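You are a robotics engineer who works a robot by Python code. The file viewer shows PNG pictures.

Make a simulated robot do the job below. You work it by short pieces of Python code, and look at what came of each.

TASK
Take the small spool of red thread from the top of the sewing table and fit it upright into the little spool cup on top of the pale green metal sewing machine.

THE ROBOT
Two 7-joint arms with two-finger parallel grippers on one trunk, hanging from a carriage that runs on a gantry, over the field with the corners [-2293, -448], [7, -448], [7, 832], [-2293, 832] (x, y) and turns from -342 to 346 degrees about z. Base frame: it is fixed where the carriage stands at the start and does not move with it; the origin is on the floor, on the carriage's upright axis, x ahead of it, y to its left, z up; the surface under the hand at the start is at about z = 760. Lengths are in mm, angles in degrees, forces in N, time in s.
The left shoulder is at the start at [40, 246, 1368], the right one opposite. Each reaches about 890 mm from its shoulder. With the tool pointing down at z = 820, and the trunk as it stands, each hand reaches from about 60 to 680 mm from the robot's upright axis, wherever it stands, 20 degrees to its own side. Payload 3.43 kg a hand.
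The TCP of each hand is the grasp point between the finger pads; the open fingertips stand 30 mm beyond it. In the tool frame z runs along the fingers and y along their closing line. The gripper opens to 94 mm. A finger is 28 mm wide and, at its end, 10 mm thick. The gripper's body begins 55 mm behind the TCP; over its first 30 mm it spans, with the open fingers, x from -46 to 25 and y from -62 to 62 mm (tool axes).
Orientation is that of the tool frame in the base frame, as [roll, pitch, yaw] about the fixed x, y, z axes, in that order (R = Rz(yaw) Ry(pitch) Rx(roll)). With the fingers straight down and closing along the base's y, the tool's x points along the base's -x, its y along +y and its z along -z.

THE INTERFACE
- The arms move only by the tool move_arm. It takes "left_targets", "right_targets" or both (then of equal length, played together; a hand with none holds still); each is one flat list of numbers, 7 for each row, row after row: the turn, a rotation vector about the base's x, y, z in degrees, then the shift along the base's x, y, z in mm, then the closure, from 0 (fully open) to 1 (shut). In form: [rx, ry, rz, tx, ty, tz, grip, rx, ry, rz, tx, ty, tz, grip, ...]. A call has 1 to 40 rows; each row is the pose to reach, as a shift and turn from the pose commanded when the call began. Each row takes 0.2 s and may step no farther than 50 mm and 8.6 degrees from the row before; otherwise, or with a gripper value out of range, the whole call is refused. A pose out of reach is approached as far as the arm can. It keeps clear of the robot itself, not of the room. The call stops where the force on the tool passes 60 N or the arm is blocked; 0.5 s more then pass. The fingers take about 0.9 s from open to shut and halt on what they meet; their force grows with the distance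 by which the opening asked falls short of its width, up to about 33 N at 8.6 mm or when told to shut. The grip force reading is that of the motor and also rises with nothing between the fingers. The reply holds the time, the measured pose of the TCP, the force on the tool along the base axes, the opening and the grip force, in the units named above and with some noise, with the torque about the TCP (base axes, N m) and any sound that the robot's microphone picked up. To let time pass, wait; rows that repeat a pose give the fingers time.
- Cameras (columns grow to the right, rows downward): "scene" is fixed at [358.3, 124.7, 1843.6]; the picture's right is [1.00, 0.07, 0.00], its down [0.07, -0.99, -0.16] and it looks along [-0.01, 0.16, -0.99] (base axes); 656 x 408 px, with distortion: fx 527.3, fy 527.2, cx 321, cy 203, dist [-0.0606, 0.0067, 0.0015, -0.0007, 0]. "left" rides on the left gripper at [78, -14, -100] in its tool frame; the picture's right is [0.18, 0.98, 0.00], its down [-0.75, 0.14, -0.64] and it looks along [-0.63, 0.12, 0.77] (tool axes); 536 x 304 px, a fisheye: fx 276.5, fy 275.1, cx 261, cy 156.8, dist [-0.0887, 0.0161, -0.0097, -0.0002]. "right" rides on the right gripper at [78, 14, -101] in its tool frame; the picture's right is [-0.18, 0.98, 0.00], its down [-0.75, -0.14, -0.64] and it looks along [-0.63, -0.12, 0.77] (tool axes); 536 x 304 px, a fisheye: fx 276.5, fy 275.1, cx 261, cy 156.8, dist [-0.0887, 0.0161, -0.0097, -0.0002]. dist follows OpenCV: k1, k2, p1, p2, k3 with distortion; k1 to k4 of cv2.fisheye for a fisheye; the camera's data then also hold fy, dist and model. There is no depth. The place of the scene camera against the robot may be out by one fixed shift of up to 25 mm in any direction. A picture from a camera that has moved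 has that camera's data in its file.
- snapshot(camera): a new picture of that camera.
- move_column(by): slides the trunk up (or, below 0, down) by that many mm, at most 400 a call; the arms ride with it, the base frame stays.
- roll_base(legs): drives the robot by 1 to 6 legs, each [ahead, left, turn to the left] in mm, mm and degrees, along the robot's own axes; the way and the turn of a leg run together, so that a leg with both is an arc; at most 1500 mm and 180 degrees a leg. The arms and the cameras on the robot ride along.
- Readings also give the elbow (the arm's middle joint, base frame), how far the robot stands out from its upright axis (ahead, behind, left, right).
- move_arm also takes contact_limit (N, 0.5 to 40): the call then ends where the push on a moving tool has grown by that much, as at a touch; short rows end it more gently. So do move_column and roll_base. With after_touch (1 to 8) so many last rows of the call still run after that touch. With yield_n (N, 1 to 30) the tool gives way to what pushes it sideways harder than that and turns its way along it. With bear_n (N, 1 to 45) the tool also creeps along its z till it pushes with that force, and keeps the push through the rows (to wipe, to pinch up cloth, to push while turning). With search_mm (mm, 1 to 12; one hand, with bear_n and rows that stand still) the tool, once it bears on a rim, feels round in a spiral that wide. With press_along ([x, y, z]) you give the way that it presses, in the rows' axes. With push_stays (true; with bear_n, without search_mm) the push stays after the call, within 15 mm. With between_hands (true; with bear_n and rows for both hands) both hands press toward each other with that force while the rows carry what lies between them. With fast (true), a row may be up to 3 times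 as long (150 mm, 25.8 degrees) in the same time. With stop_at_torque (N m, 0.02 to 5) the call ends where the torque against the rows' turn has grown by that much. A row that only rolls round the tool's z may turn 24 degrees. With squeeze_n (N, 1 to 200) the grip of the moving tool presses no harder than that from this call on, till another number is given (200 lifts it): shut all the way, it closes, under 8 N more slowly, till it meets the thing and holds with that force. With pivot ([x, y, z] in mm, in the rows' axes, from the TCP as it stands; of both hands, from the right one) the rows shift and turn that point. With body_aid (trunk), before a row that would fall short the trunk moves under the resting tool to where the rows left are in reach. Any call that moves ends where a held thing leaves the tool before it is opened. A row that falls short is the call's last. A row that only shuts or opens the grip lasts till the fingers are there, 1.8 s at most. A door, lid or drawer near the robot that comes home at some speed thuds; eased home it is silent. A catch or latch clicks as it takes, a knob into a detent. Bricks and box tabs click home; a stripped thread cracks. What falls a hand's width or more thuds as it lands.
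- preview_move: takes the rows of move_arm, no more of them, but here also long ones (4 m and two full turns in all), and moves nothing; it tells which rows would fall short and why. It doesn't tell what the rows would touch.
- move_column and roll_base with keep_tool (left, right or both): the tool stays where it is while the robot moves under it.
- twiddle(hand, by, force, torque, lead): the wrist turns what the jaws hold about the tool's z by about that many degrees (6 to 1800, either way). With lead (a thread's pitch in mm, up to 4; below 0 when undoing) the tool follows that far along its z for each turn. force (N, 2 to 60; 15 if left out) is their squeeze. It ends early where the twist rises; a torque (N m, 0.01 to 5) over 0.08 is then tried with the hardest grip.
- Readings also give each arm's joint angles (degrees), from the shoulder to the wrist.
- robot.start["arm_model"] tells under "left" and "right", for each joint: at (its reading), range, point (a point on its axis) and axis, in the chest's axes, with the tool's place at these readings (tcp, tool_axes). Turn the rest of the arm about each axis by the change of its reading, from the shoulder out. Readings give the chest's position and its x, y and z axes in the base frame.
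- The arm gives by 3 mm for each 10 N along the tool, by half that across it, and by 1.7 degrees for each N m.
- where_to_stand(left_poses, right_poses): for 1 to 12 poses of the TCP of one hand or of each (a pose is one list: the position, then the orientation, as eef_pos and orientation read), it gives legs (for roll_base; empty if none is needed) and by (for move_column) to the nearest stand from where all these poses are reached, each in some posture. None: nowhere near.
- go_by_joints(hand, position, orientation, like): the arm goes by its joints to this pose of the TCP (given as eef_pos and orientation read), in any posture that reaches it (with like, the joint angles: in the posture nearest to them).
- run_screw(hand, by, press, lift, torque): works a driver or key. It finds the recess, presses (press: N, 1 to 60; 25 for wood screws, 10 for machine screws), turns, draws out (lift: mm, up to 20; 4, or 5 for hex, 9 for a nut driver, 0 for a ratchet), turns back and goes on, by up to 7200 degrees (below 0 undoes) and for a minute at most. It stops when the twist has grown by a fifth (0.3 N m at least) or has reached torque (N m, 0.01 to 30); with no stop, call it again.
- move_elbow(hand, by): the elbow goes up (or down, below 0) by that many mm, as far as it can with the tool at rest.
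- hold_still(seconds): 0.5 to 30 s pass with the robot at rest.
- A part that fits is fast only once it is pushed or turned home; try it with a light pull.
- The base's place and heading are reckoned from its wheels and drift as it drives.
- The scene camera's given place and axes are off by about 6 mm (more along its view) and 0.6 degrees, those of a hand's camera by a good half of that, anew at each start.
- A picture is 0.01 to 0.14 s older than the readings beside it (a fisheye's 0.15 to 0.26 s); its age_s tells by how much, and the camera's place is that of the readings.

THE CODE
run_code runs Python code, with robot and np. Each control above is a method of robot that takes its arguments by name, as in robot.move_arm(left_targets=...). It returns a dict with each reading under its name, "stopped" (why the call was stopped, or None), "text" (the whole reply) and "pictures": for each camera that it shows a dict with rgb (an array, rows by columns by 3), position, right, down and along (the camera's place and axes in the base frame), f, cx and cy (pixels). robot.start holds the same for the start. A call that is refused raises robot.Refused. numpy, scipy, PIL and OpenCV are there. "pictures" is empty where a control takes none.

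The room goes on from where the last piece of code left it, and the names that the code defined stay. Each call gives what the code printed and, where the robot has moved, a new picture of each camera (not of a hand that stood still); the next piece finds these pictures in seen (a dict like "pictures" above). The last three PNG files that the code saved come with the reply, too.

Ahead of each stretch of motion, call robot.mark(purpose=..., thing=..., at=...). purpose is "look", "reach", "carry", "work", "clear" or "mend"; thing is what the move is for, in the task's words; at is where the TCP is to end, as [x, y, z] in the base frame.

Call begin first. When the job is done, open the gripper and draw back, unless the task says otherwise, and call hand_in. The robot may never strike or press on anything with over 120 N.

Request:
begin()

```text
The code runs in /workdir/runs/start0.
t: 0.0
left_eef_pos: [345.2, 409.0, 1320.1]
left_orientation: [-179.9, 0.0, -179.9]
left_force: [-0.3, 0.2, -0.8]
left_torque: [0.01, -0.02, 0.01]
left_finger_gap: 93.9
left_finger_force: 0.0
left_joint angles: [3.5, 132.0, 10.9, 122.3, -75.3, 42.2, 130.8]
left_elbow: [56.6, 494.2, 1602.1]
right_eef_pos: [392.1, 5.1, 1360.0]
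right_orientation: [180.0, 0.0, 180.0]
right_force: [-0.4, 0.0, 0.0]
right_torque: [0.04, 0.0, -0.02]
right_finger_gap: 93.8
right_finger_force: 0.0
right_joint angles: [150.4, 6.8, -116.2, 102.5, -57.8, 54.7, -172.5]
right_elbow: [218.0, -255.3, 1655.2]
trunk travel left (down, up): [-521.0, 260.0]
robot x, y, heading: [-1.2, -1.4, -0.3]
stands out: [439.0, 94.0, 578.0, 328.0]
chest position: [0.1, 0.3, 1368.8]
chest axes: [[1.0, 0.0, 0.0], [0.0, 1.0, 0.0], [0.0, 0.0, 1.0]]
at 0 s; pictures: scene, right, left
```

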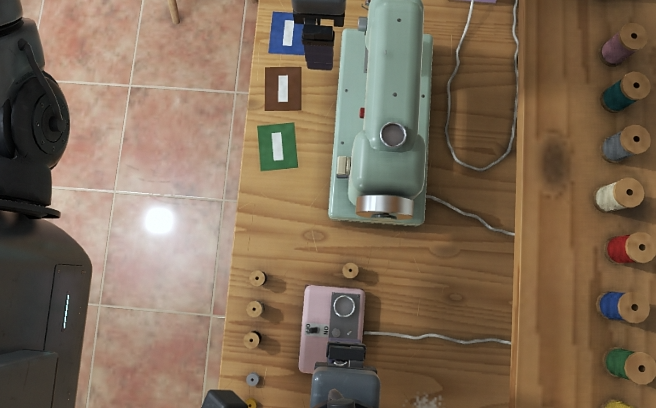

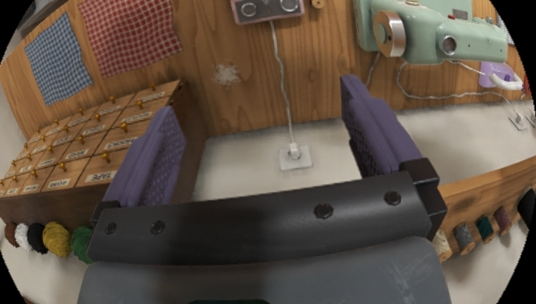

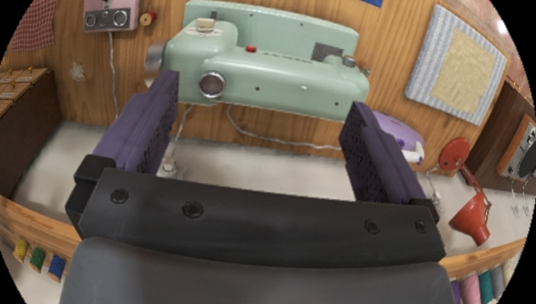

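```python
import cv2, os
from PIL import Image
S=robot.start
print(S.keys())
for k,p in S['pictures'].items():
    print(k,{a:(b if a!='rgb' else b.shape) for a,b in p.items()})
print(S['arm_model'])
def crop(p,x0,y0,x1,y1,s,name):
    im=Image.fromarray(p['rgb'] if isinstance(p,dict) else p).crop((x0,y0,x1,y1)).resize(((x1-x0)*s,(y1-y0)*s),Image.BICUBIC); im.save(name)
P=S['pictures']
crop(P['scene'],200,230,440,408,5,'a.png')
crop(P['left'],40,0,300,150,5,'b.png')
crop(P['scene'],0,0,656,408,2,'c.png')
```

```text
dict_keys(['stopped', 'text', 't', 'left_eef_pos', 'left_orientation', 'left_force', 'left_torque', 'left_finger_gap', 'left_finger_force', 'left_joint angles', 'left_elbow', 'right_eef_pos', 'right_orientation', 'right_force', 'right_torque', 'right_finger_gap', 'right_finger_force', 'right_joint angles', 'right_elbow', 'trunk travel left (down, up)', 'robot x, y, heading', 'stands out', 'chest position', 'chest axes', 'pictures', 'arm_model'])
scene {'position': array([ 358.3,  124.7, 1843.6]), 'right': array([0.9973, 0.0729, 0.    ]), 'down': array([ 0.072 , -0.9852, -0.1557]), 'along': array([-0.0113,  0.1553, -0.9878]), 'f': 527.3, 'cx': 321.0, 'cy': 203.0, 'fy': 527.2, 'dist': array([-0.0606,  0.0067,  0.0015, -0.0007,  0.    ]), 'model': 'radial', 'age_s': 0.05, 'rgb': (408, 656, 3)}
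right {'position': array([ 313.9,   19.7, 1461.8]), 'right': array([ 1.834e-01,  9.830e-01, -1.000e-04]), 'down': array([ 0.754 , -0.1406,  0.6417]), 'along': array([ 0.6308, -0.1177, -0.767 ]), 'f': 276.5, 'cx': 261.0, 'cy': 156.8, 'fy': 275.1, 'dist': array([-0.0887,  0.0161, -0.0097, -0.0002]), 'model': 'fisheye', 'age_s': 0.204, 'rgb': (304, 536, 3)}
left {'position': array([ 265.9,  395.5, 1420. ]), 'right': array([-0.183 ,  0.9831, -0.0015]), 'down': array([0.7538, 0.1413, 0.6418]), 'along': array([ 0.6311,  0.1162, -0.7669]), 'f': 276.5, 'cx': 261.0, 'cy': 156.8, 'fy': 275.1, 'dist': array([-0.0887,  0.0161, -0.0097, -0.0002]), 'model': 'fisheye', 'age_s': 0.187, 'rgb': (304, 536, 3)}
{'left': {'at': [3.45, 131.97, 10.93, 122.3, -75.35, 42.2, 130.83], 'range': [[-66.0, 170.0], [-23.0, 147.0], [-147.0, 147.0], [2.0, 144.0], [-84.0, 84.0], [-115.0, 115.0], [-172.0, 172.0]], 'point': [[40.0, 173.2, 0.0], [40.0, 246.2, 0.0], [35.9, 321.7, 67.9], [56.7, 494.1, 232.4], [310.4, 368.9, 200.3], [344.7, 408.5, 142.3], [344.7, 408.5, 87.3]], 'axis': [[0.0, -1.0, 0.0], [0.9982, 0.0, 0.0602], [0.0403, -0.7435, -0.6676], [0.2332, 0.6566, -0.7172], [-0.4851, -0.5607, -0.6711], [-0.7564, 0.6541, 0.0002], [0.0008, 0.0005, 1.0]], 'slides': [False, False, False, False, False, False, False], 'tcp': [344.6, 408.4, -47.7], 'tool_axes': [[-1.0, 0.0004, 0.0008], [0.0004, 1.0, -0.0005], [-0.0008, -0.0005, -1.0]]}, 'right': {'at': [150.36, 6.83, -116.17, 102.45, -57.78, 54.66, -172.46], 'range': [[-66.0, 170.0], [-23.0, 147.0], [-147.0, 147.0], [2.0, 144.0], [-84.0, 84.0], [-115.0, 115.0], [-172.0, 172.0]], 'point': [[40.0, -173.2, 0.0], [40.0, -246.2, 0.0], [89.9, -258.3, 87.7], [220.0, -258.6, 288.5], [328.5, -2.7, 226.7], [391.7, 5.7, 181.5], [391.7, 5.7, 126.5]], 'axis': [[0.0, -1.0, 0.0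], [0.8692, 0.0, -0.4945], [0.491, -0.1189, 0.863], [-0.7541, 0.4379, 0.4894], [0.5735, 0.0761, 0.8157], [-0.1313, 0.9913, -0.0001], [0.0, -0.0001, -1.0]], 'slides': [False, False, False, False, False, False, False], 'tcp': [391.7, 5.7, -8.5], 'tool_axes': [[-1.0, 0.0, 0.0], [0.0, 1.0, -0.0001], [0.0, -0.0001, -1.0]]}}
at 0 s; pictures: a.png, b.png, c.png
```

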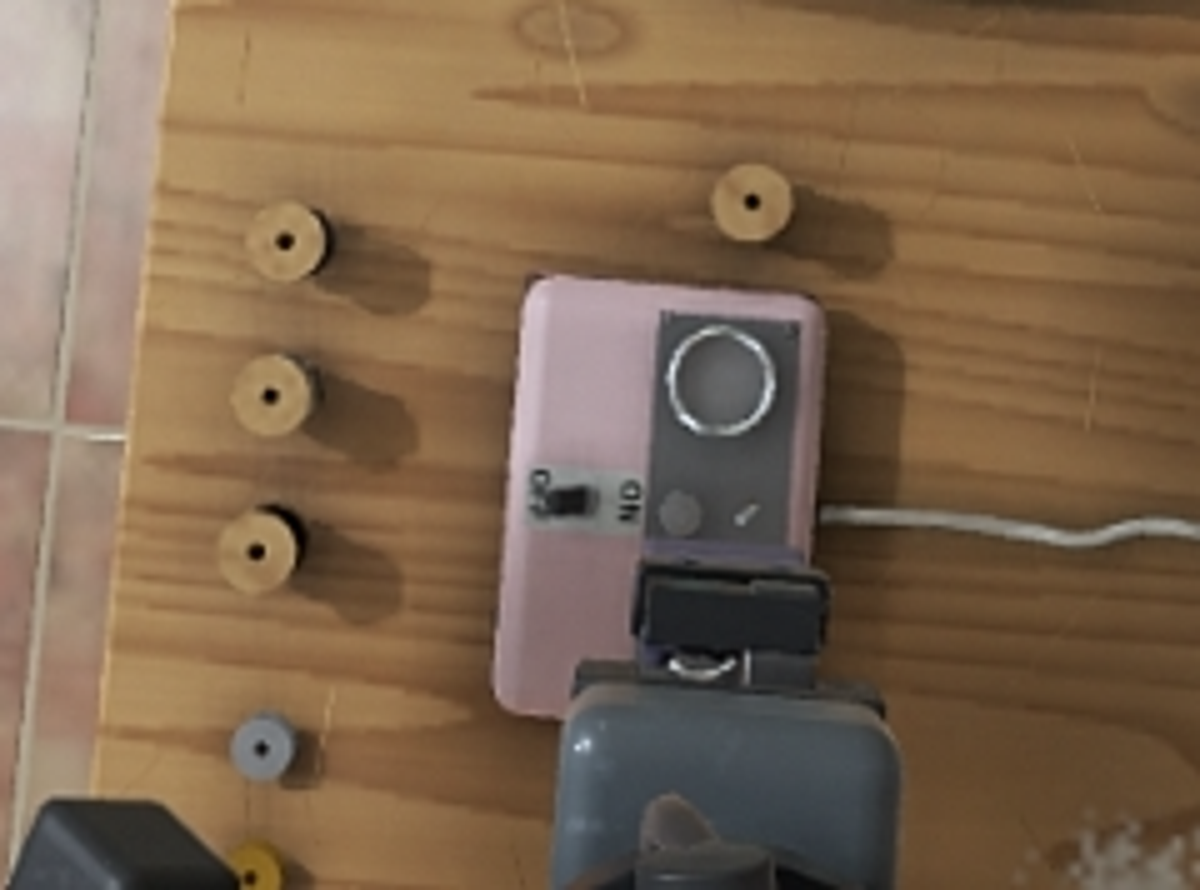

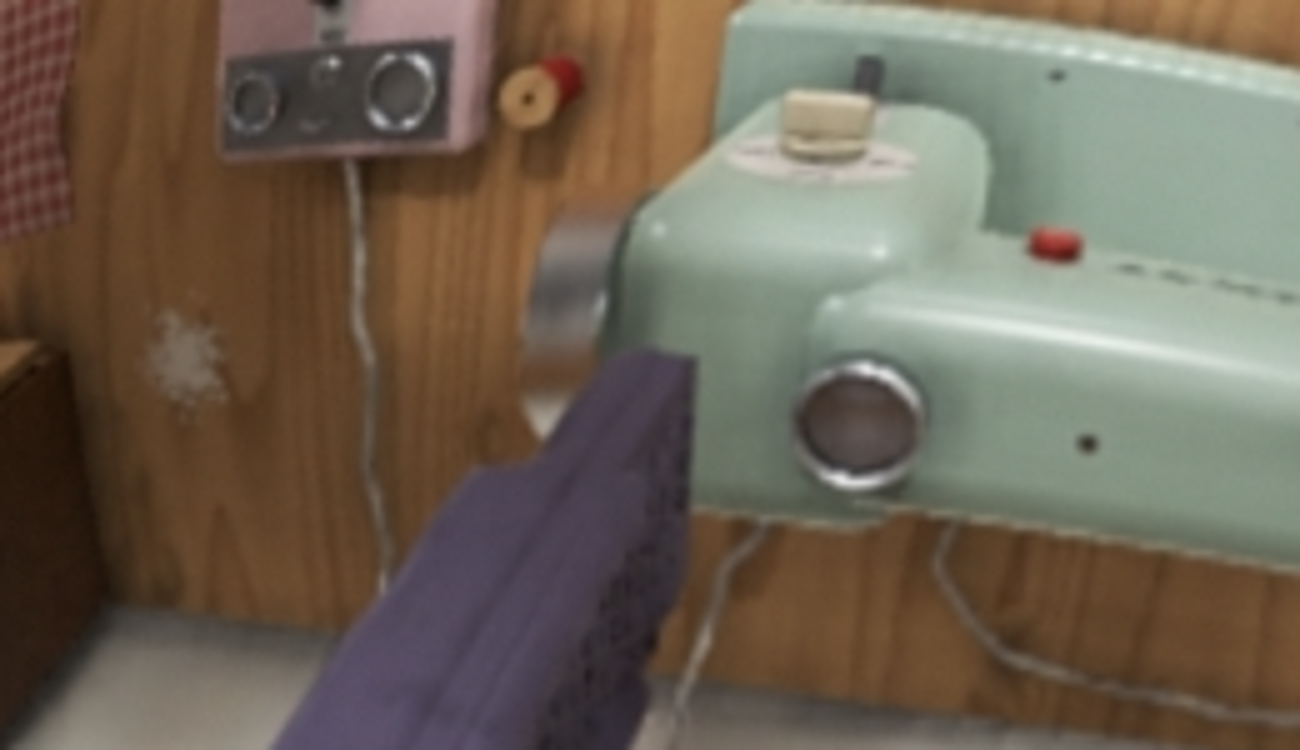

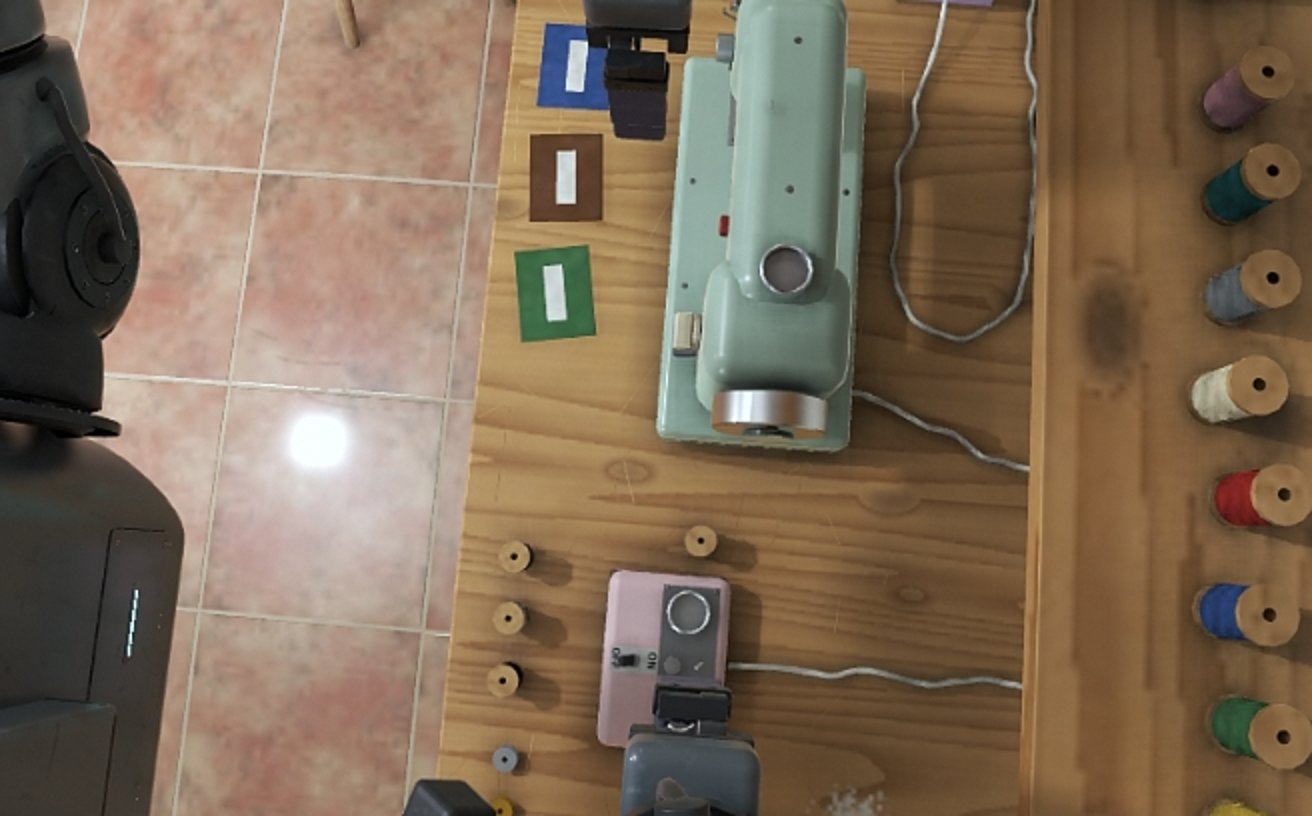

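```python
from scipy.spatial.transform import Rotation as Rot
from scipy.optimize import least_squares
def ray(p,u,v):
    K=np.array([[p['f'],0,p['cx']],[0,p['fy'],p['cy']],[0,0,1.]])
    pt=np.array([[[u,v]]],float)
    if p['model']=='fisheye': n=cv2.fisheye.undistortPoints(pt,K,np.array(p['dist'],float))[0,0]
    else: n=cv2.undistortPoints(pt,K,np.array(p['dist'],float))[0,0]
    d=n[0]*p['right']+n[1]*p['down']+p['along']
    return np.array(p['position'],float), d/np.linalg.norm(d)
def proj(p,X):
    X=np.atleast_2d(np.array(X,float))-p['position']
    c=np.stack([X@p['right'],X@p['down'],X@p['along']],1)
    K=np.array([[p['f'],0,p['cx']],[0,p['fy'],p['cy']],[0,0,1.]])
    if p['model']=='fisheye': uv=cv2.fisheye.projectPoints(c[None],np.zeros(3),np.zeros(3),K,np.array(p['dist'],float))[0][0]
    else: uv=cv2.projectPoints(c,np.zeros(3),np.zeros(3),K,np.array(p['dist'],float))[0][:,0]
    return uv
def atz(p,u,v,z):
    o,d=ray(p,u,v); return o+d*(z-o[2])/d[2]
def tri(obs):
    A=np.zeros((3,3));b=np.zeros(3);R=[]
    for p,u,v in obs:
        o,d=ray(p,u,v);M=np.eye(3)-np.outer(d,d);A+=M;b+=M@o;R.append((o,M))
    X=np.linalg.solve(A,b)
    return X,[np.linalg.norm(M@(X-o)) for o,M in R]
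def avg(cam,n=6):
    ps=[robot.snapshot(camera=cam)['pictures'][cam] for i in range(n)]
    q=dict(ps[-1]); q['rgb']=np.mean([p['rgb'].astype(float) for p in ps],0).round().astype(np.uint8)
    for k in ('position','right','down','along'): q[k]=np.mean([p[k] for p in ps],0)
    return q
A0={c:avg(c) for c in ('scene','left','right')}
for c in A0: print(c,A0[c]['position'],A0[c]['along'])
def multi(lst,name):
    ims=[Image.fromarray(p['rgb']).crop((x0,y0,x1,y1)).resize(((x1-x0)*s,(y1-y0)*s),Image.BICUBIC) for p,x0,y0,x1,y1,s in lst]
    W=sum(i.width for i in ims);H=max(i.height for i in ims)
    o=Image.new('RGB',(W,H));x=0
    for i in ims:o.paste(i,(x,0));x+=i.width
    o.save(name)
multi([(A0['scene'],330,250,370,290,12),(A0['left'],125,0,165,40,12),(A0['right'],295,0,335,40,12)],'a.png')
multi([(A0['scene'],373,114,413,154,12),(A0['left'],192,65,232,105,12),(A0['right'],428,25,468,65,12)],'b.png')
multi([(A0['scene'],235,260,285,408,7),(A0['right'],220,0,536,150,3)],'c.png')
```

```text
scene [ 358.3  124.7 1843.6] [-0.0113  0.1553 -0.9878]
left [ 265.9  395.5 1420. ] [ 0.6311  0.1162 -0.7669]
right [ 313.9   19.7 1461.8] [ 0.6308 -0.1177 -0.767 ]
at 0 s; pictures: a.png, b.png, c.png
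```

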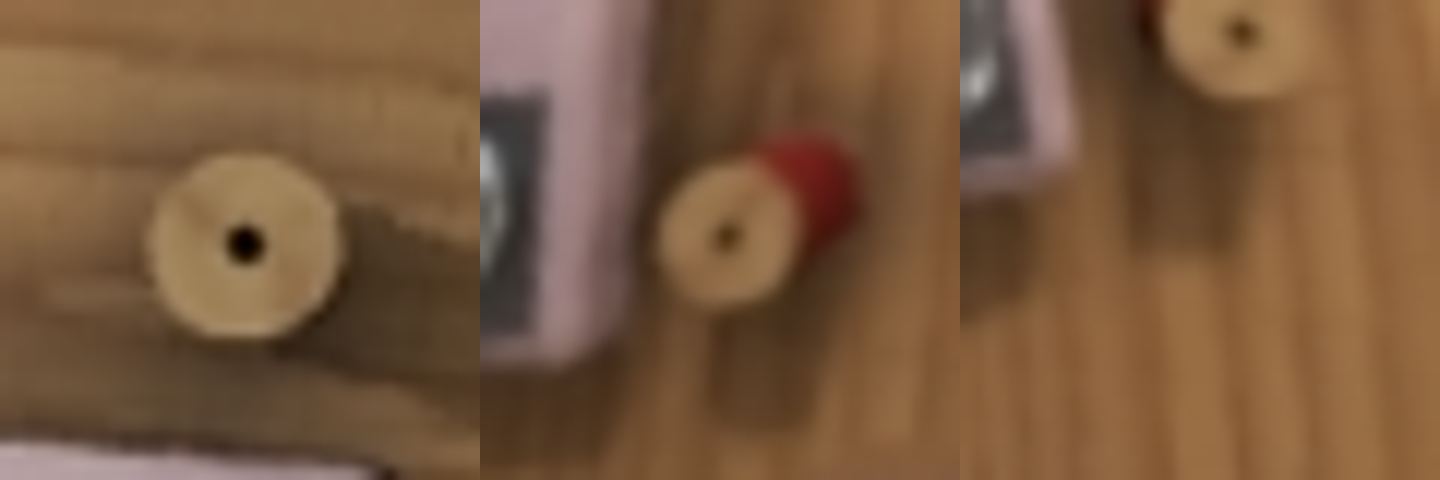

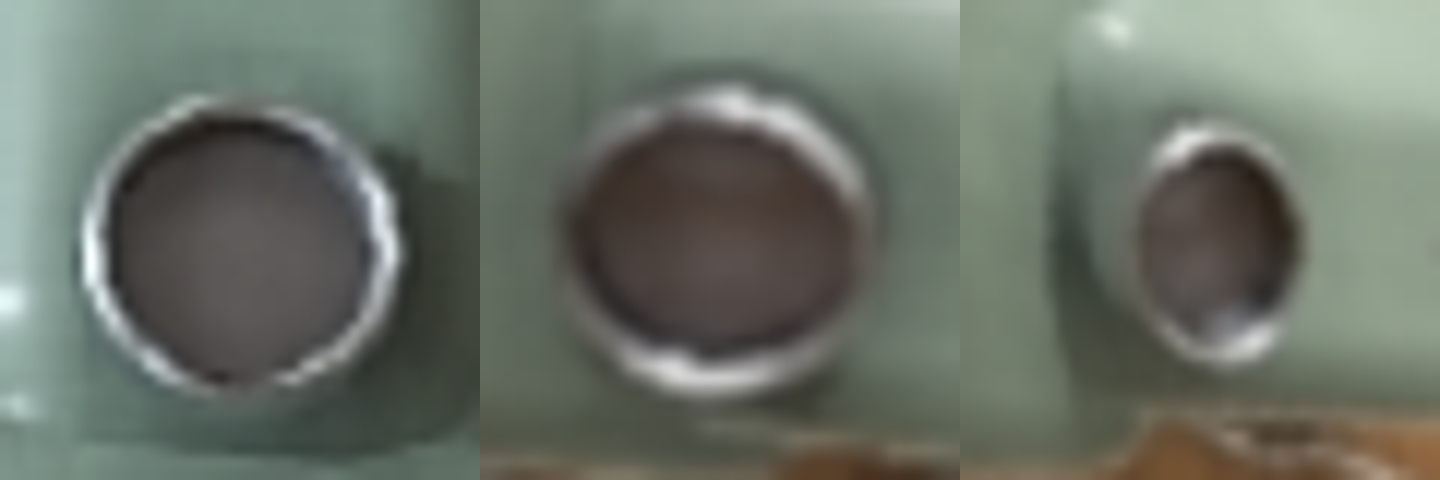

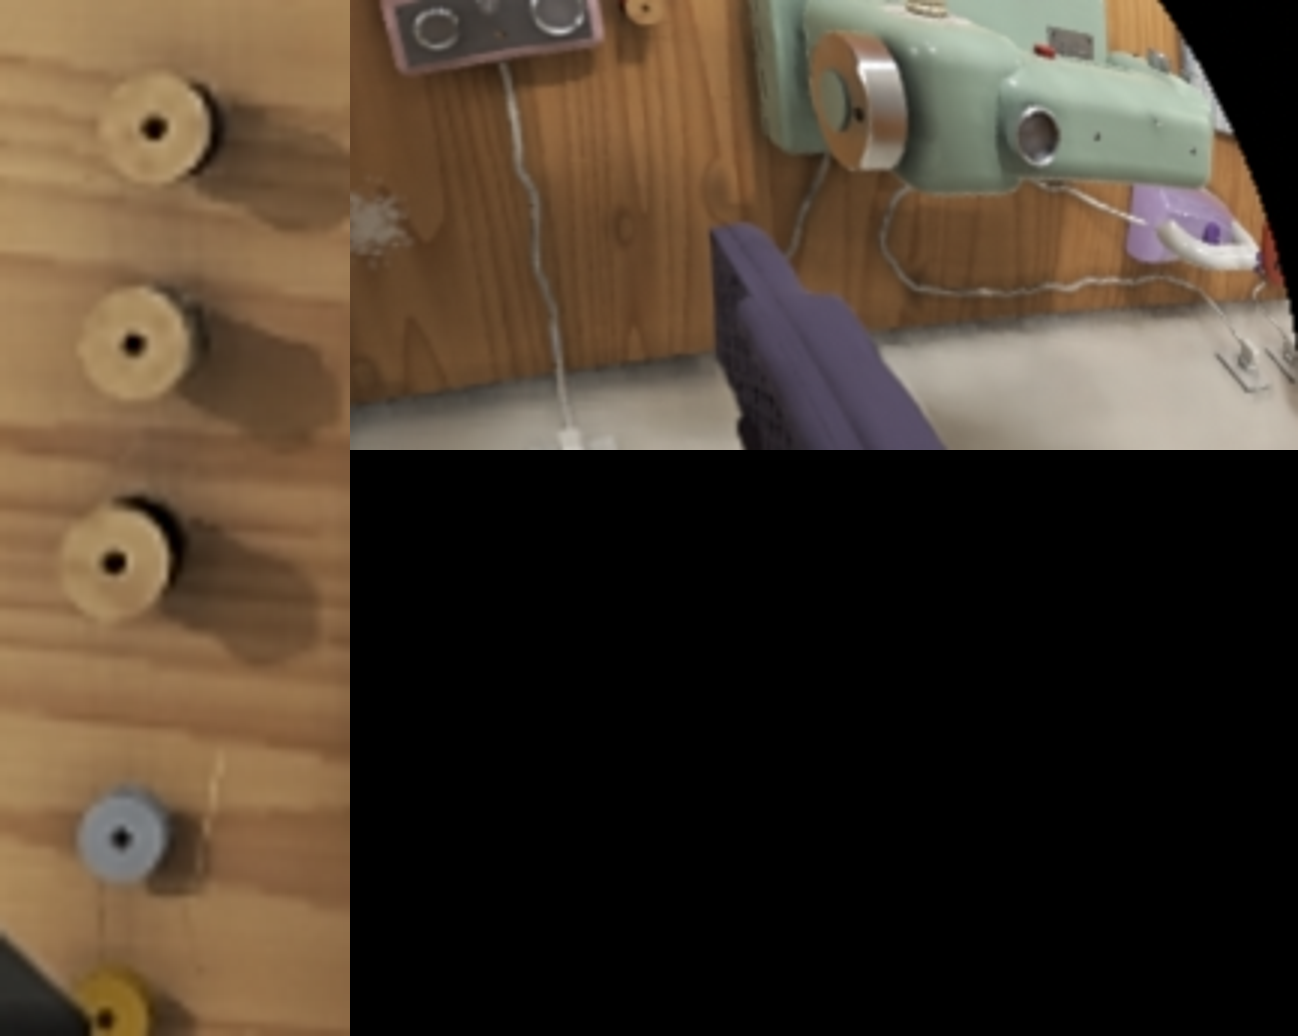

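```python
sc,le,ri=A0['scene'],A0['left'],A0['right']
pts={'spool':[(349.9,269.9),(145.1,19.1),(318,2.25)],'cup':[(392.7,134.1),(211.3,84.6),(449,44.75)],
'wring':[(343.8,305.8),(119.7,18),(289,3.5)],'screw':[(394.6,94.2),(257.2,88.1),(468.6,44.8)]}
for k,v in pts.items():
    o=[(p,*uv) for p,uv in zip((sc,le,ri),v)]
    print(k,'all',*[np.round(a,1) for a in tri(o)],'hands',*[np.round(a,1) for a in tri(o[1:])])
for z in (760,800,810,820): print(z,atz(sc,349.9,269.9,z),np.linalg.norm(atz(sc,341.8,269.9,z)-atz(sc,358,269.9,z)))
for z in (1040,1060,1080): print(z,atz(sc,392.7,134.1,z),np.linalg.norm(atz(sc,379.3,134,z)-atz(sc,406,134,z)),np.linalg.norm(atz(sc,381.4,134,z)-atz(sc,403.8,134,z)))
crop(le,0,0,536,304,3,'a.png');crop(ri,0,0,536,304,3,'b.png')
```

```text
spool all [407.8 147.1 806.9] [13.6  7.   8.4] hands [406.8 139.5 799.9] [2.5 2.5]
cup all [ 451.4  358.3 1044.1] [9.5 6.1 4.1] hands [ 450.1  352.8 1043.9] [1.1 1.1]
wring all [401.2  77.8 816.2] [13.2  6.3  9.4] hands [401.2  68.8 806.5] [3. 3.]
screw all [ 452.2  429.4 1031.3] [9.4 6.6 3.1] hands [ 449.7  423.1 1033. ] [0.8 0.8]
760 [414.82810116 161.48357734 760.        ] 33.08511849115882
800 [412.74142337 160.12574872 800.        ] 31.863814744715132
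810 [412.21975393 159.78629157 810.        ] 31.558488808104226
820 [411.69808448 159.44683441 820.        ] 31.253162871493313
1040 [ 454.05156649  369.25991103 1040.        ] 42.2934310640656 35.48151705822917
1060 [ 451.66850112  363.17330299 1060.        ] 41.2408319833273 34.598452920393676
1080 [ 449.28543576  357.08669495 1080.        ] 40.188232902588936 33.71538878255824
at 0 s; pictures: a.png, b.png
```

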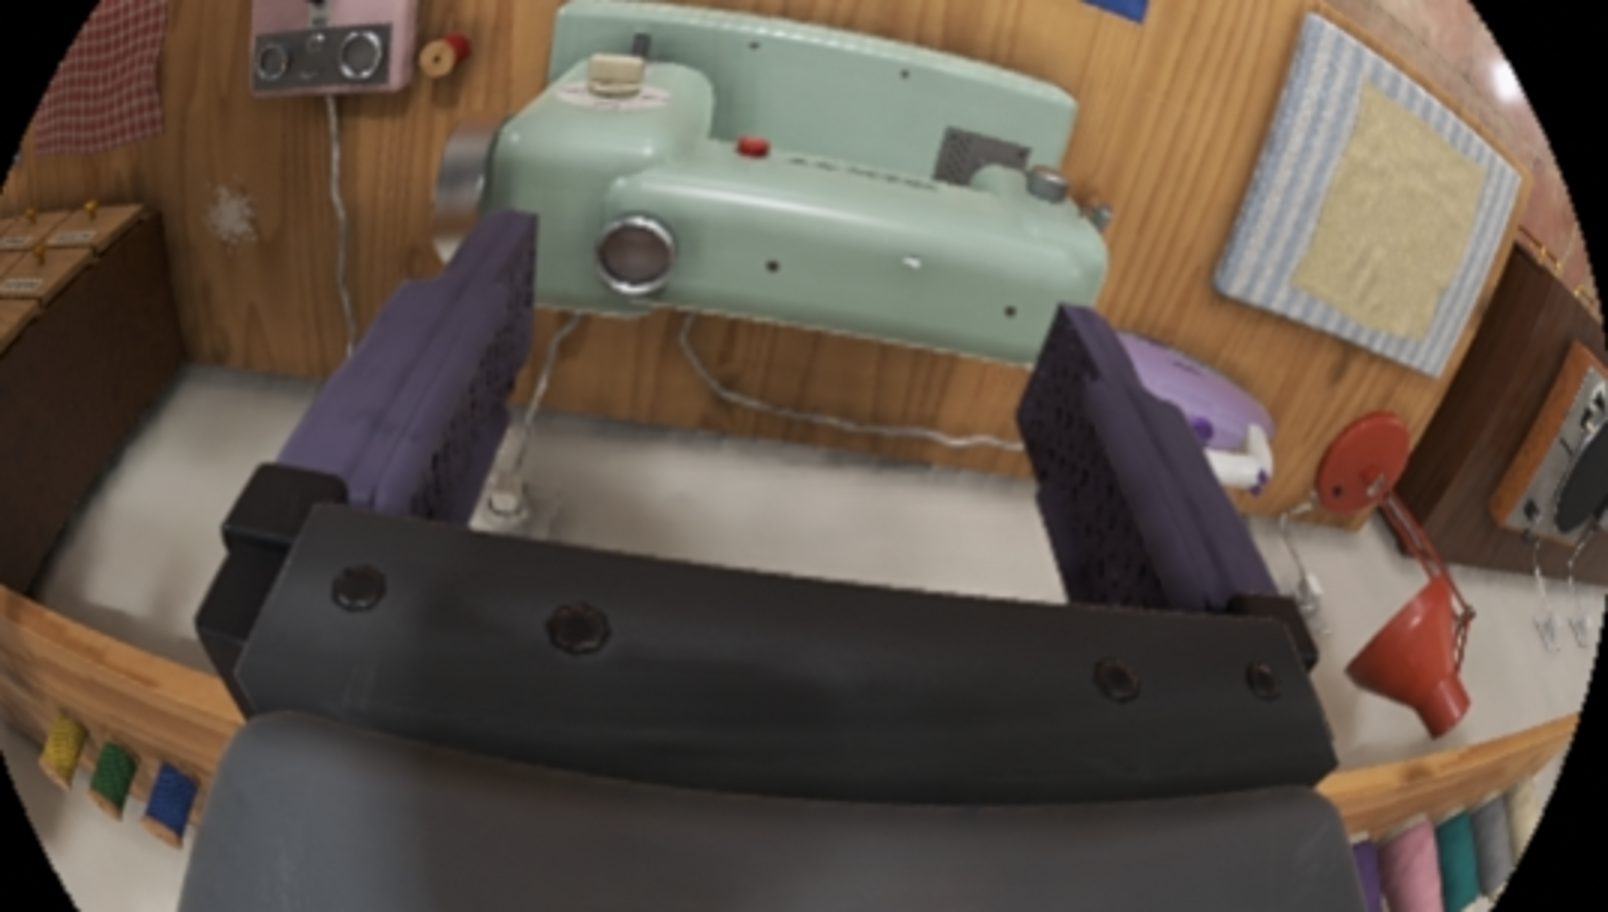

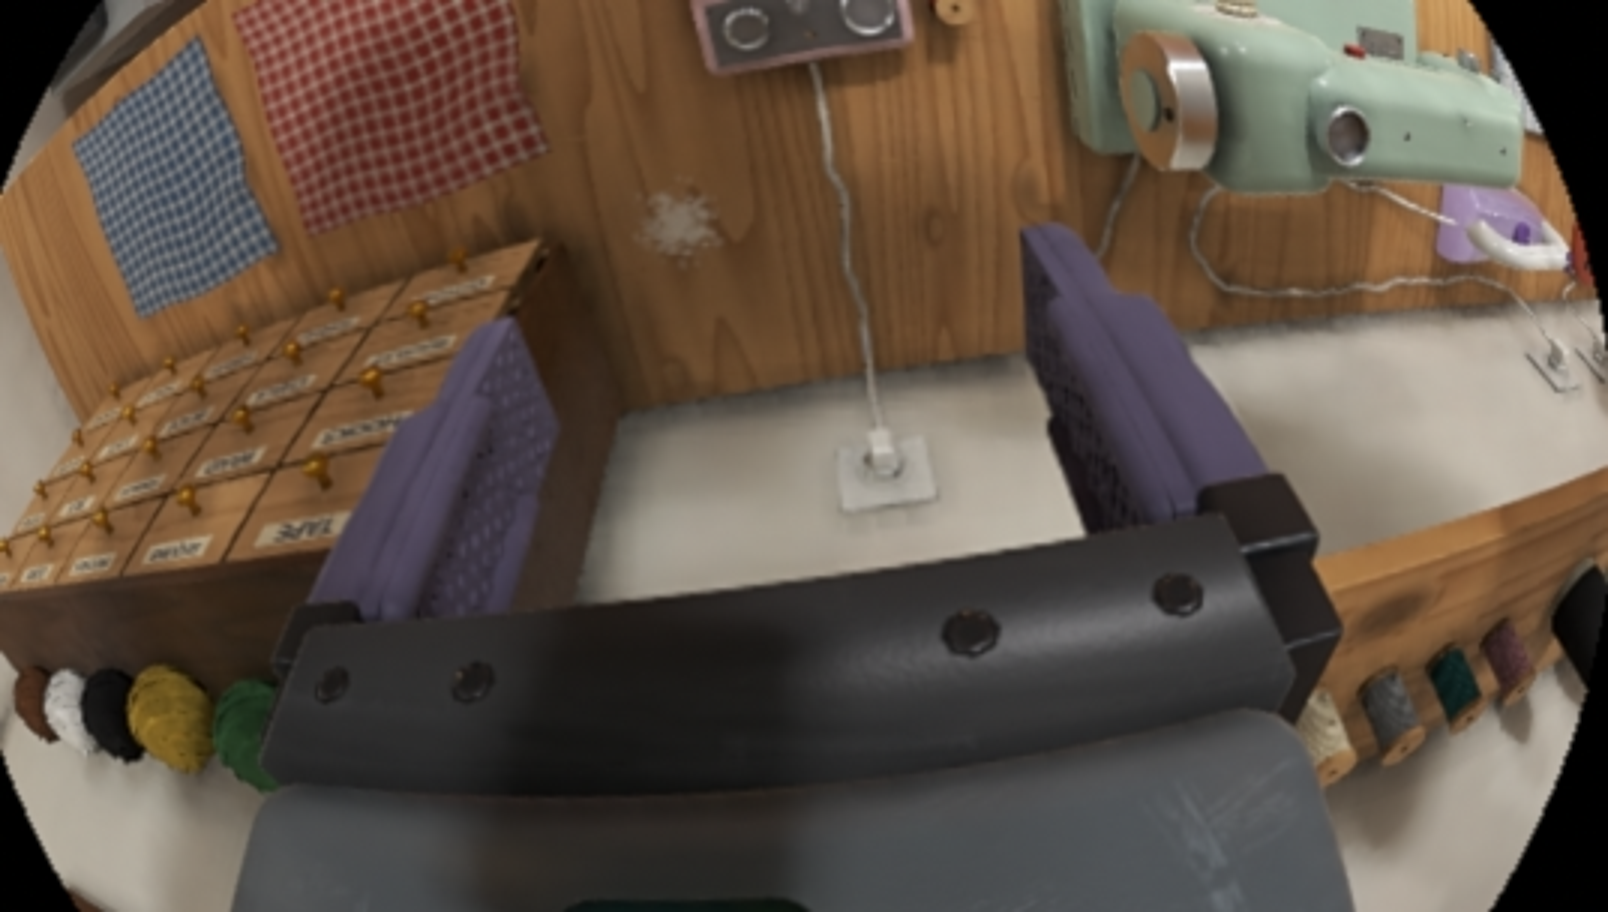

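```python
def Rof(o): return Rot.from_euler('xyz',o,degrees=True)
cmd={'p':np.array([344.7,408.7,1321.0]),'R':Rof([180,0,180])}
def bez(P,n):
    P=[np.array(p,float) for p in P]
    ts=np.linspace(0,1,400); Q=np.array(P)[None].repeat(400,0)
    while Q.shape[1]>1: Q=Q[:,:-1]*(1-ts[:,None,None])+Q[:,1:]*ts[:,None,None]
    Q=Q[:,0]; L=np.r_[0,np.cumsum(np.linalg.norm(np.diff(Q,axis=0),axis=1))]
    t=np.arange(1,n+1)/n; s=t*t*(3-2*t)
    return np.stack([np.interp(s*L[-1],L,Q[:,i]) for i in range(3)],1),s
def mkrows(ctrl,rv,g0,g1,n):
    Q,s=bez([cmd['p']]+ctrl,n)
    rows=np.c_[s[:,None]*np.array(rv,float),Q-cmd['p'],g0+(g1-g0)*s]
    return rows
rows=mkrows([[370,190,1180],[407,140,1130],[407,140,900]],[0,0,90],0,0.3,20)
print(np.round(rows[:,3:6]+cmd['p']))
print(robot.preview_move(left_targets=rows.ravel().tolist())['text'])
# handwheel, shelf
print('wheel hub',tri([(sc,384,215.5),(ri,380.5,33)]))
for z in (1250,1300,1350,1400): print(z,atz(sc,515,150,z),atz(ri,500,168,z),atz(le,30,212,z))
for uv in [(308,285),(363,289)]: print('winder',atz(sc,*uv,805)-atz(sc,349.9,269.9,805))
```

```text
[[ 345.  405. 1319.]
 [ 346.  396. 1313.]
 [ 348.  381. 1303.]
 [ 351.  362. 1291.]
 [ 354.  339. 1275.]
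 [ 358.  313. 1257.]
 [ 363.  284. 1236.]
 [ 369.  255. 1212.]
 [ 376.  227. 1186.]
 [ 383.  201. 1156.]
 [ 390.  179. 1122.]
 [ 396.  163. 1087.]
 [ 400.  153. 1051.]
 [ 403.  147. 1016.]
 [ 405.  143.  984.]
 [ 406.  141.  956.]
 [ 407.  140.  933.]
 [ 407.  140.  915.]
 [ 407.  140.  904.]
 [ 407.  140.  900.]]
left hand would fall short: row 7, 8, 9, 10, 11, 12, 13, 14, 15, 16, 17, 18, 19, 20 (row 7: joint 5, 7 at its end (1 is at the shoulder); short by 34.0 mm and 6.0 degrees; another posture of the arm reaches the last pose; with body_aid the robot looks for a place from which the rows are in reach)
wheel hub (array([465.15274518, 254.20199976, 913.70662612]), [np.float64(4.6535023210064645), np.float64(4.653502321006527)])
1250 [ 573.26439378  297.30474462 1250.        ] [ 583.60536546  368.08536825 1250.        ] [ 595.96219189   63.60265013 1250.        ]
1300 [ 555.15755468  282.76593527 1300.        ] [ 519.93554359  285.84141919 1300.        ] [ 498.88507663  161.21951774 1300.        ]
1350 [ 537.05071558  268.22712592 1350.        ] [ 456.26572171  203.59747012 1350.        ] [ 401.80796137  258.83638535 1350.        ]
1400 [ 518.94387649  253.68831657 1400.        ] [ 392.59589984  121.35352105 1400.        ] [ 304.73084611  356.45325296 1400.        ]
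winder [-79.51585671 -35.10320603   0.        ]
winder [ 27.87183571 -35.05657188   0.        ]
at 0 s; pictures: scene
```

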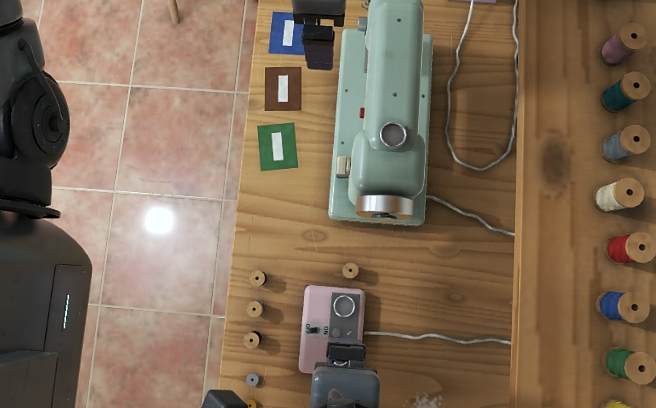

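```python
AM=S['arm_model']
def fk(side,q,chest=np.array([0.1,0.3,1368.8])):
    m=AM[side];R=np.eye(3);t=np.zeros(3);pts=[]
    for i in range(7):
        p=np.array(m['point'][i]);a=np.array(m['axis'][i]);a=a/np.linalg.norm(a)
        pts.append(R@p+t+chest)
        Ri=Rot.from_rotvec(a*np.radians(q[i]-m['at'][i])).as_matrix()
        t=R@(p-Ri@p)+t;R=R@Ri
    return R@np.array(m['tcp'])+t+chest,R@np.array(m['tool_axes']).T,np.array(pts)
def ik(side,p,R,q0,w=0.002):
    rg=np.array(AM[side]['range'])
    def f(q):
        pp,RR,_=fk(side,q)
        return np.r_[pp-p,np.degrees(Rot.from_matrix(RR@R.T).as_rotvec())*3,w*(q-q0)]
    r=least_squares(f,np.clip(q0,rg[:,0]+.1,rg[:,1]-.1),bounds=(rg[:,0],rg[:,1]),max_nfev=60)
    return r.x,np.linalg.norm(r.fun[:6])
R0=cmd['R'].as_matrix()
rng=np.random.default_rng(0);rg=np.array(AM['left']['range'])
for name,p in (('spool',[407,140,815]),('cup',[450,353,1090])):
  for yaw in (90,0):
    R=Rot.from_euler('z',yaw,degrees=True).as_matrix()@R0
    sol=[]
    for k in range(10):
        q0=np.array(AM['left']['at']) if k==0 else rng.uniform(rg[:,0],rg[:,1])
        q,e=ik('left',np.array(p,float),R,q0)
        if e<1: sol.append(np.r_[q,fk('left',q)[2][3]])
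    print(name,yaw)
    for s in sorted(sol,key=lambda s:s[6]): print('  ',np.round(s).astype(int))
for yaw in (-90,-60,0,30,45,60):
    rows=mkrows([[370,190,1180],[407,140,1130],[407,140,815]],[0,0,yaw],0,0.3,22)
    print(yaw,robot.preview_move(left_targets=rows.ravel().tolist())['text'])
```

```text
spool 90
   [  27   22  -46   81  -84  -56 -148  207  351 1091]
   [  52   29  -88   85  -68  -31 -131  286  383 1178]
   [  61   28 -102   86  -62  -24 -125  311  378 1211]
   [   2   -1   -7   89  -49  -91  145   81  237 1031]
   [   4   -1   -5   87  -61  -91  156   93  237 1033]
spool 0
   [   2    0  -26   89   49  -91  -23   80  233 1031]
   [  30   23  -51   81  -82  -53  124  216  358 1100]
   [  31   24  -54   81  -81  -51  125  221  362 1105]
   [  41   28  -70   83  -75  -41  132  253  378 1138]
cup 90
   [ -42  147   10  113  -34   20 -118  254  426 1563]
   [ 129  -12  147  113   35   20  -91  315  190 1561]
cup 0
   [  97   61 -102  107  -84    2  136  228  530 1387]
   [ 100   61 -105  107  -83    3  136  228  529 1393]
   [ -66  122   56  109  -73    7  138  231  521 1434]
   [ -57  126   42  110  -65   11  141  234  507 1469]
   [ -47  136   24  112  -50   16  146  242  474 1520]
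-90 left hand would fall short: row 13, 14, 15, 16, 17, 18, 19, 20, 21, 22 (row 13: joint 1, 2 at its end (1 is at the shoulder); short by 32.0 mm and 5.0 degrees; another posture of the arm reaches the last pose; with body_aid the robot looks for a place from which the rows are in reach)
-60 left hand would fall short: row 13, 14, 15, 16, 17, 18, 19, 20, 21, 22 (row 13: joint 1, 2 at its end (1 is at the shoulder); short by 32.0 mm and 3.0 degrees; another posture of the arm reaches the last pose; with body_aid the robot looks for a place from which the rows are in reach)
0 left hand would fall short: row 12, 13, 14, 15, 16, 17, 18, 19, 20, 21, 22 (row 12: joint 1, 7 at its end (1 is at the shoulder); short by 32.0 mm and 0.0 degrees; another posture of the arm reaches the last pose; with body_aid the robot looks for a place from which the rows are in reach)
30 left hand would fall short: row 9, 10, 11, 12, 13, 14, 15, 16, 17, 18, 19, 20, 21, 22 (row 9: joint 5, 7 at its end (1 is at the shoulder); short by 36.0 mm and 2.0 degrees; another posture of the arm reaches the last pose; with body_aid the robot looks for a place from which the rows are in reach)
45 left hand would fall short: row 8, 9, 10, 11, 12, 13, 14, 15, 16, 17, 18, 19, 20, 21, 22 (row 8: joint 5, 7 at its end (1 is at the shoulder); short by 19.0 mm and 1.0 degrees; another posture of the arm reaches the last pose; with body_aid the robot looks for a place from which the rows are in reach)
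60 left hand would fall short: row 8, 9, 10, 11, 12, 13, 14, 15, 16, 17, 18, 19, 20, 21, 22 (row 8: joint 5, 7 at its end (1 is at the shoulder); short by 36.0 mm and 3.0 degrees; another posture of the arm reaches the last pose; with body_aid the robot looks for a place from which the rows are in reach)
at 0 s; pictures: scene
```

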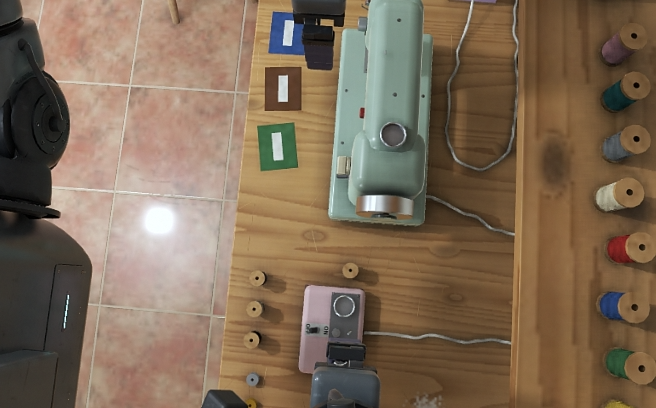

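```python
cmd={'p':np.array([391.9,5.6,1360.2]),'R':Rof([180,0,180])}
def Rg(lean,yaw=-90): return Rot.from_euler('x',lean,degrees=True)*Rot.from_euler('z',yaw,degrees=True)*Rof([180,0,180])
RG=Rg(20);print(np.round(RG.as_matrix(),2),RG.as_euler('xyz',degrees=True))
rv=(RG*cmd['R'].inv()).as_rotvec(degrees=True)
for sh in (0,100,130,180):
    d=np.array([0,sh,0.])
    W=[[407,105,900],[407,134,812],[407,134,1130],[450,347,1130],[450,347,1080],[450,320,1160]]
    rows=np.array([np.r_[rv,np.array(w)-d-cmd['p'],0.3] for w in W])
    print(sh,robot.preview_move(right_targets=rows.ravel().tolist())['text'])
    q=np.array(AM['right']['at'],float);q[6]+=90
    for w in W:
        q,e=ik('right',np.array(w)-d,RG.as_matrix(),q);print('   ',np.round(q),round(e,1),np.round(fk('right',q)[2][3]+d))
o=RG.as_euler('xyz',degrees=True).tolist()
print(robot.where_to_stand(right_poses=[w+o for w in W]))
```

```text
[[-0.    1.    0.  ]
 [ 0.94  0.    0.34]
 [ 0.34  0.   -0.94]] [180. -20.  90.]
0 right hand would fall short: row 4, 5, 6 (row 4: joint 2 at its end (1 is at the shoulder); short by 69.0 mm and 0.0 degrees; no clear posture reaches the last pose from here; it does with the tool turned by [15.0, 0.0, 0.0] degrees about the base axes; with body_aid the robot looks for a place from which the rows are in reach)
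    [  89.   -5. -133.   86.  -27.    1.  -87.] 0.0 [ 376. -195. 1344.]
    [  76.  -13. -138.   67.  -23.    4.  -92.] 0.0 [ 350. -150. 1267.]
    [ 108.    3. -108.   99.  -50.   12.  -79.] 0.0 [ 367. -231. 1463.]
    [ 92. -23. -95.  57. -55.   7. -96.] 41.5 [ 340.  -85. 1379.]
    [  83.  -23.  -93.   54.  -56.   -1. -104.] 42.9 [ 337.  -85. 1332.]
    [100. -23. -99.  58. -56.  16. -91.] 25.5 [ 336.  -85. 1417.]
100 every row is in reach
    [  89.   12. -132.   98.  -28.   -3.  -98.] 0.0 [ 376. -194. 1344.]
    [  77.    4. -135.   81.  -23.   -2. -102.] 0.0 [ 366. -147. 1273.]
    [ 111.   18. -112.  113.  -48.   11.  -83.] 0.0 [ 353. -224. 1477.]
    [ 105.  -18. -109.   67.  -52.   22.  -85.] 0.0 [ 345.  -12. 1439.]
    [ 100.  -19. -113.   66.  -49.   19.  -87.] 0.0 [ 348.   -6. 1409.]
    [ 106.  -12. -103.   73.  -58.   20.  -87.] 0.0 [ 355.  -44. 1449.]
130 every row is in reach
    [  88.   18. -130.  100.  -30.   -4. -103.] 0.0 [ 368. -200. 1336.]
    [  76.   10. -132.   84.  -25.   -4. -107.] 0.0 [ 363. -151. 1267.]
    [ 107.   25. -108.  115.  -53.    9.  -87.] 0.0 [ 349. -229. 1454.]
    [ 103.  -12. -106.   74.  -55.   18.  -87.] 0.0 [ 358.  -15. 1435.]
    [  98.  -13. -109.   72.  -51.   15.  -89.] 0.0 [ 361.  -10. 1406.]
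    [ 104.   -7. -101.   79.  -60.   17.  -88.] 0.0 [ 364.  -47. 1445.]
180 every row is in reach
    [  87.   27. -128.  103.  -32.   -5. -110.] 0.0 [ 350. -200. 1331.]
    [  75.   19. -130.   88.  -26.   -5. -114.] 0.0 [ 353. -151. 1265.]
    [ 105.   34. -106.  119.  -57.    9.  -92.] 0.0 [ 331. -228. 1439.]
    [ 102.   -3. -103.   84.  -57.   13.  -89.] 0.0 [ 371.  -18. 1430.]
    [  97.   -4. -106.   82.  -54.   10.  -90.] 0.0 [ 375.  -13. 1401.]
    [ 104.    2. -100.   88.  -61.   14.  -89.] 0.0 [ 372.  -48. 1444.]
{'stopped': None, 'text': 'legs: [[7.3, 150.0, 0.0]]\nby: 0.0', 'legs': [[7.3, 150.0, 0.0]], 'by': 0.0, 'pictures': {}}
at 0 s; pictures: scene
```

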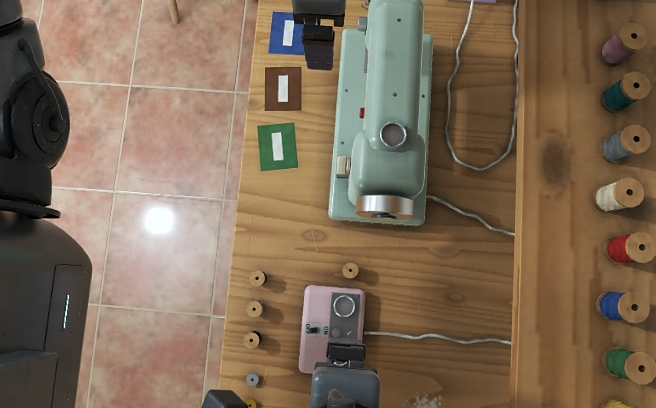

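```python
robot.mark(purpose="reach",thing="small spool of red thread",at=[392,145,1360])
r=robot.roll_base(legs=[[0,140,0]]);print(r['text'])
A1={c:avg(c) for c in ('scene','left','right')}
crop(A1['left'],0,0,536,304,3,'a.png');crop(A1['right'],0,0,536,304,3,'b.png')
```

```text
t: 1.6
left_eef_pos: [344.7, 549.3, 1320.8]
left_orientation: [-179.9, 0.0, -179.9]
left_force: [-0.5, -0.7, 0.8]
left_torque: [0.02, 0.0, 0.02]
left_finger_gap: 93.9
left_finger_force: 0.1
left_joint angles: [3.5, 132.0, 10.9, 122.3, -75.3, 42.2, 130.8]
left_elbow: [55.0, 634.7, 1600.9]
right_eef_pos: [391.8, 146.9, 1359.6]
right_orientation: [180.0, 0.0, 180.0]
right_force: [-0.8, -0.8, 0.2]
right_torque: [0.01, 0.03, -0.05]
right_finger_gap: 93.8
right_finger_force: 0.1
right_joint angles: [150.4, 6.8, -116.2, 102.4, -57.8, 54.7, -172.5]
right_elbow: [221.0, -117.7, 1655.6]
trunk travel left (down, up): [-521.0, 260.0]
robot x, y, heading: [0.8, 144.3, 0.0]
stands out: [439.0, 94.0, 578.0, 328.0]
chest position: [0.2, 141.4, 1368.8]
chest axes: [[1.0, 0.0001, 0.0], [-0.0001, 1.0, 0.0001], [0.0, -0.0001, 1.0]]
at 2 s; pictures: scene, right, left, a.png, b.png
```

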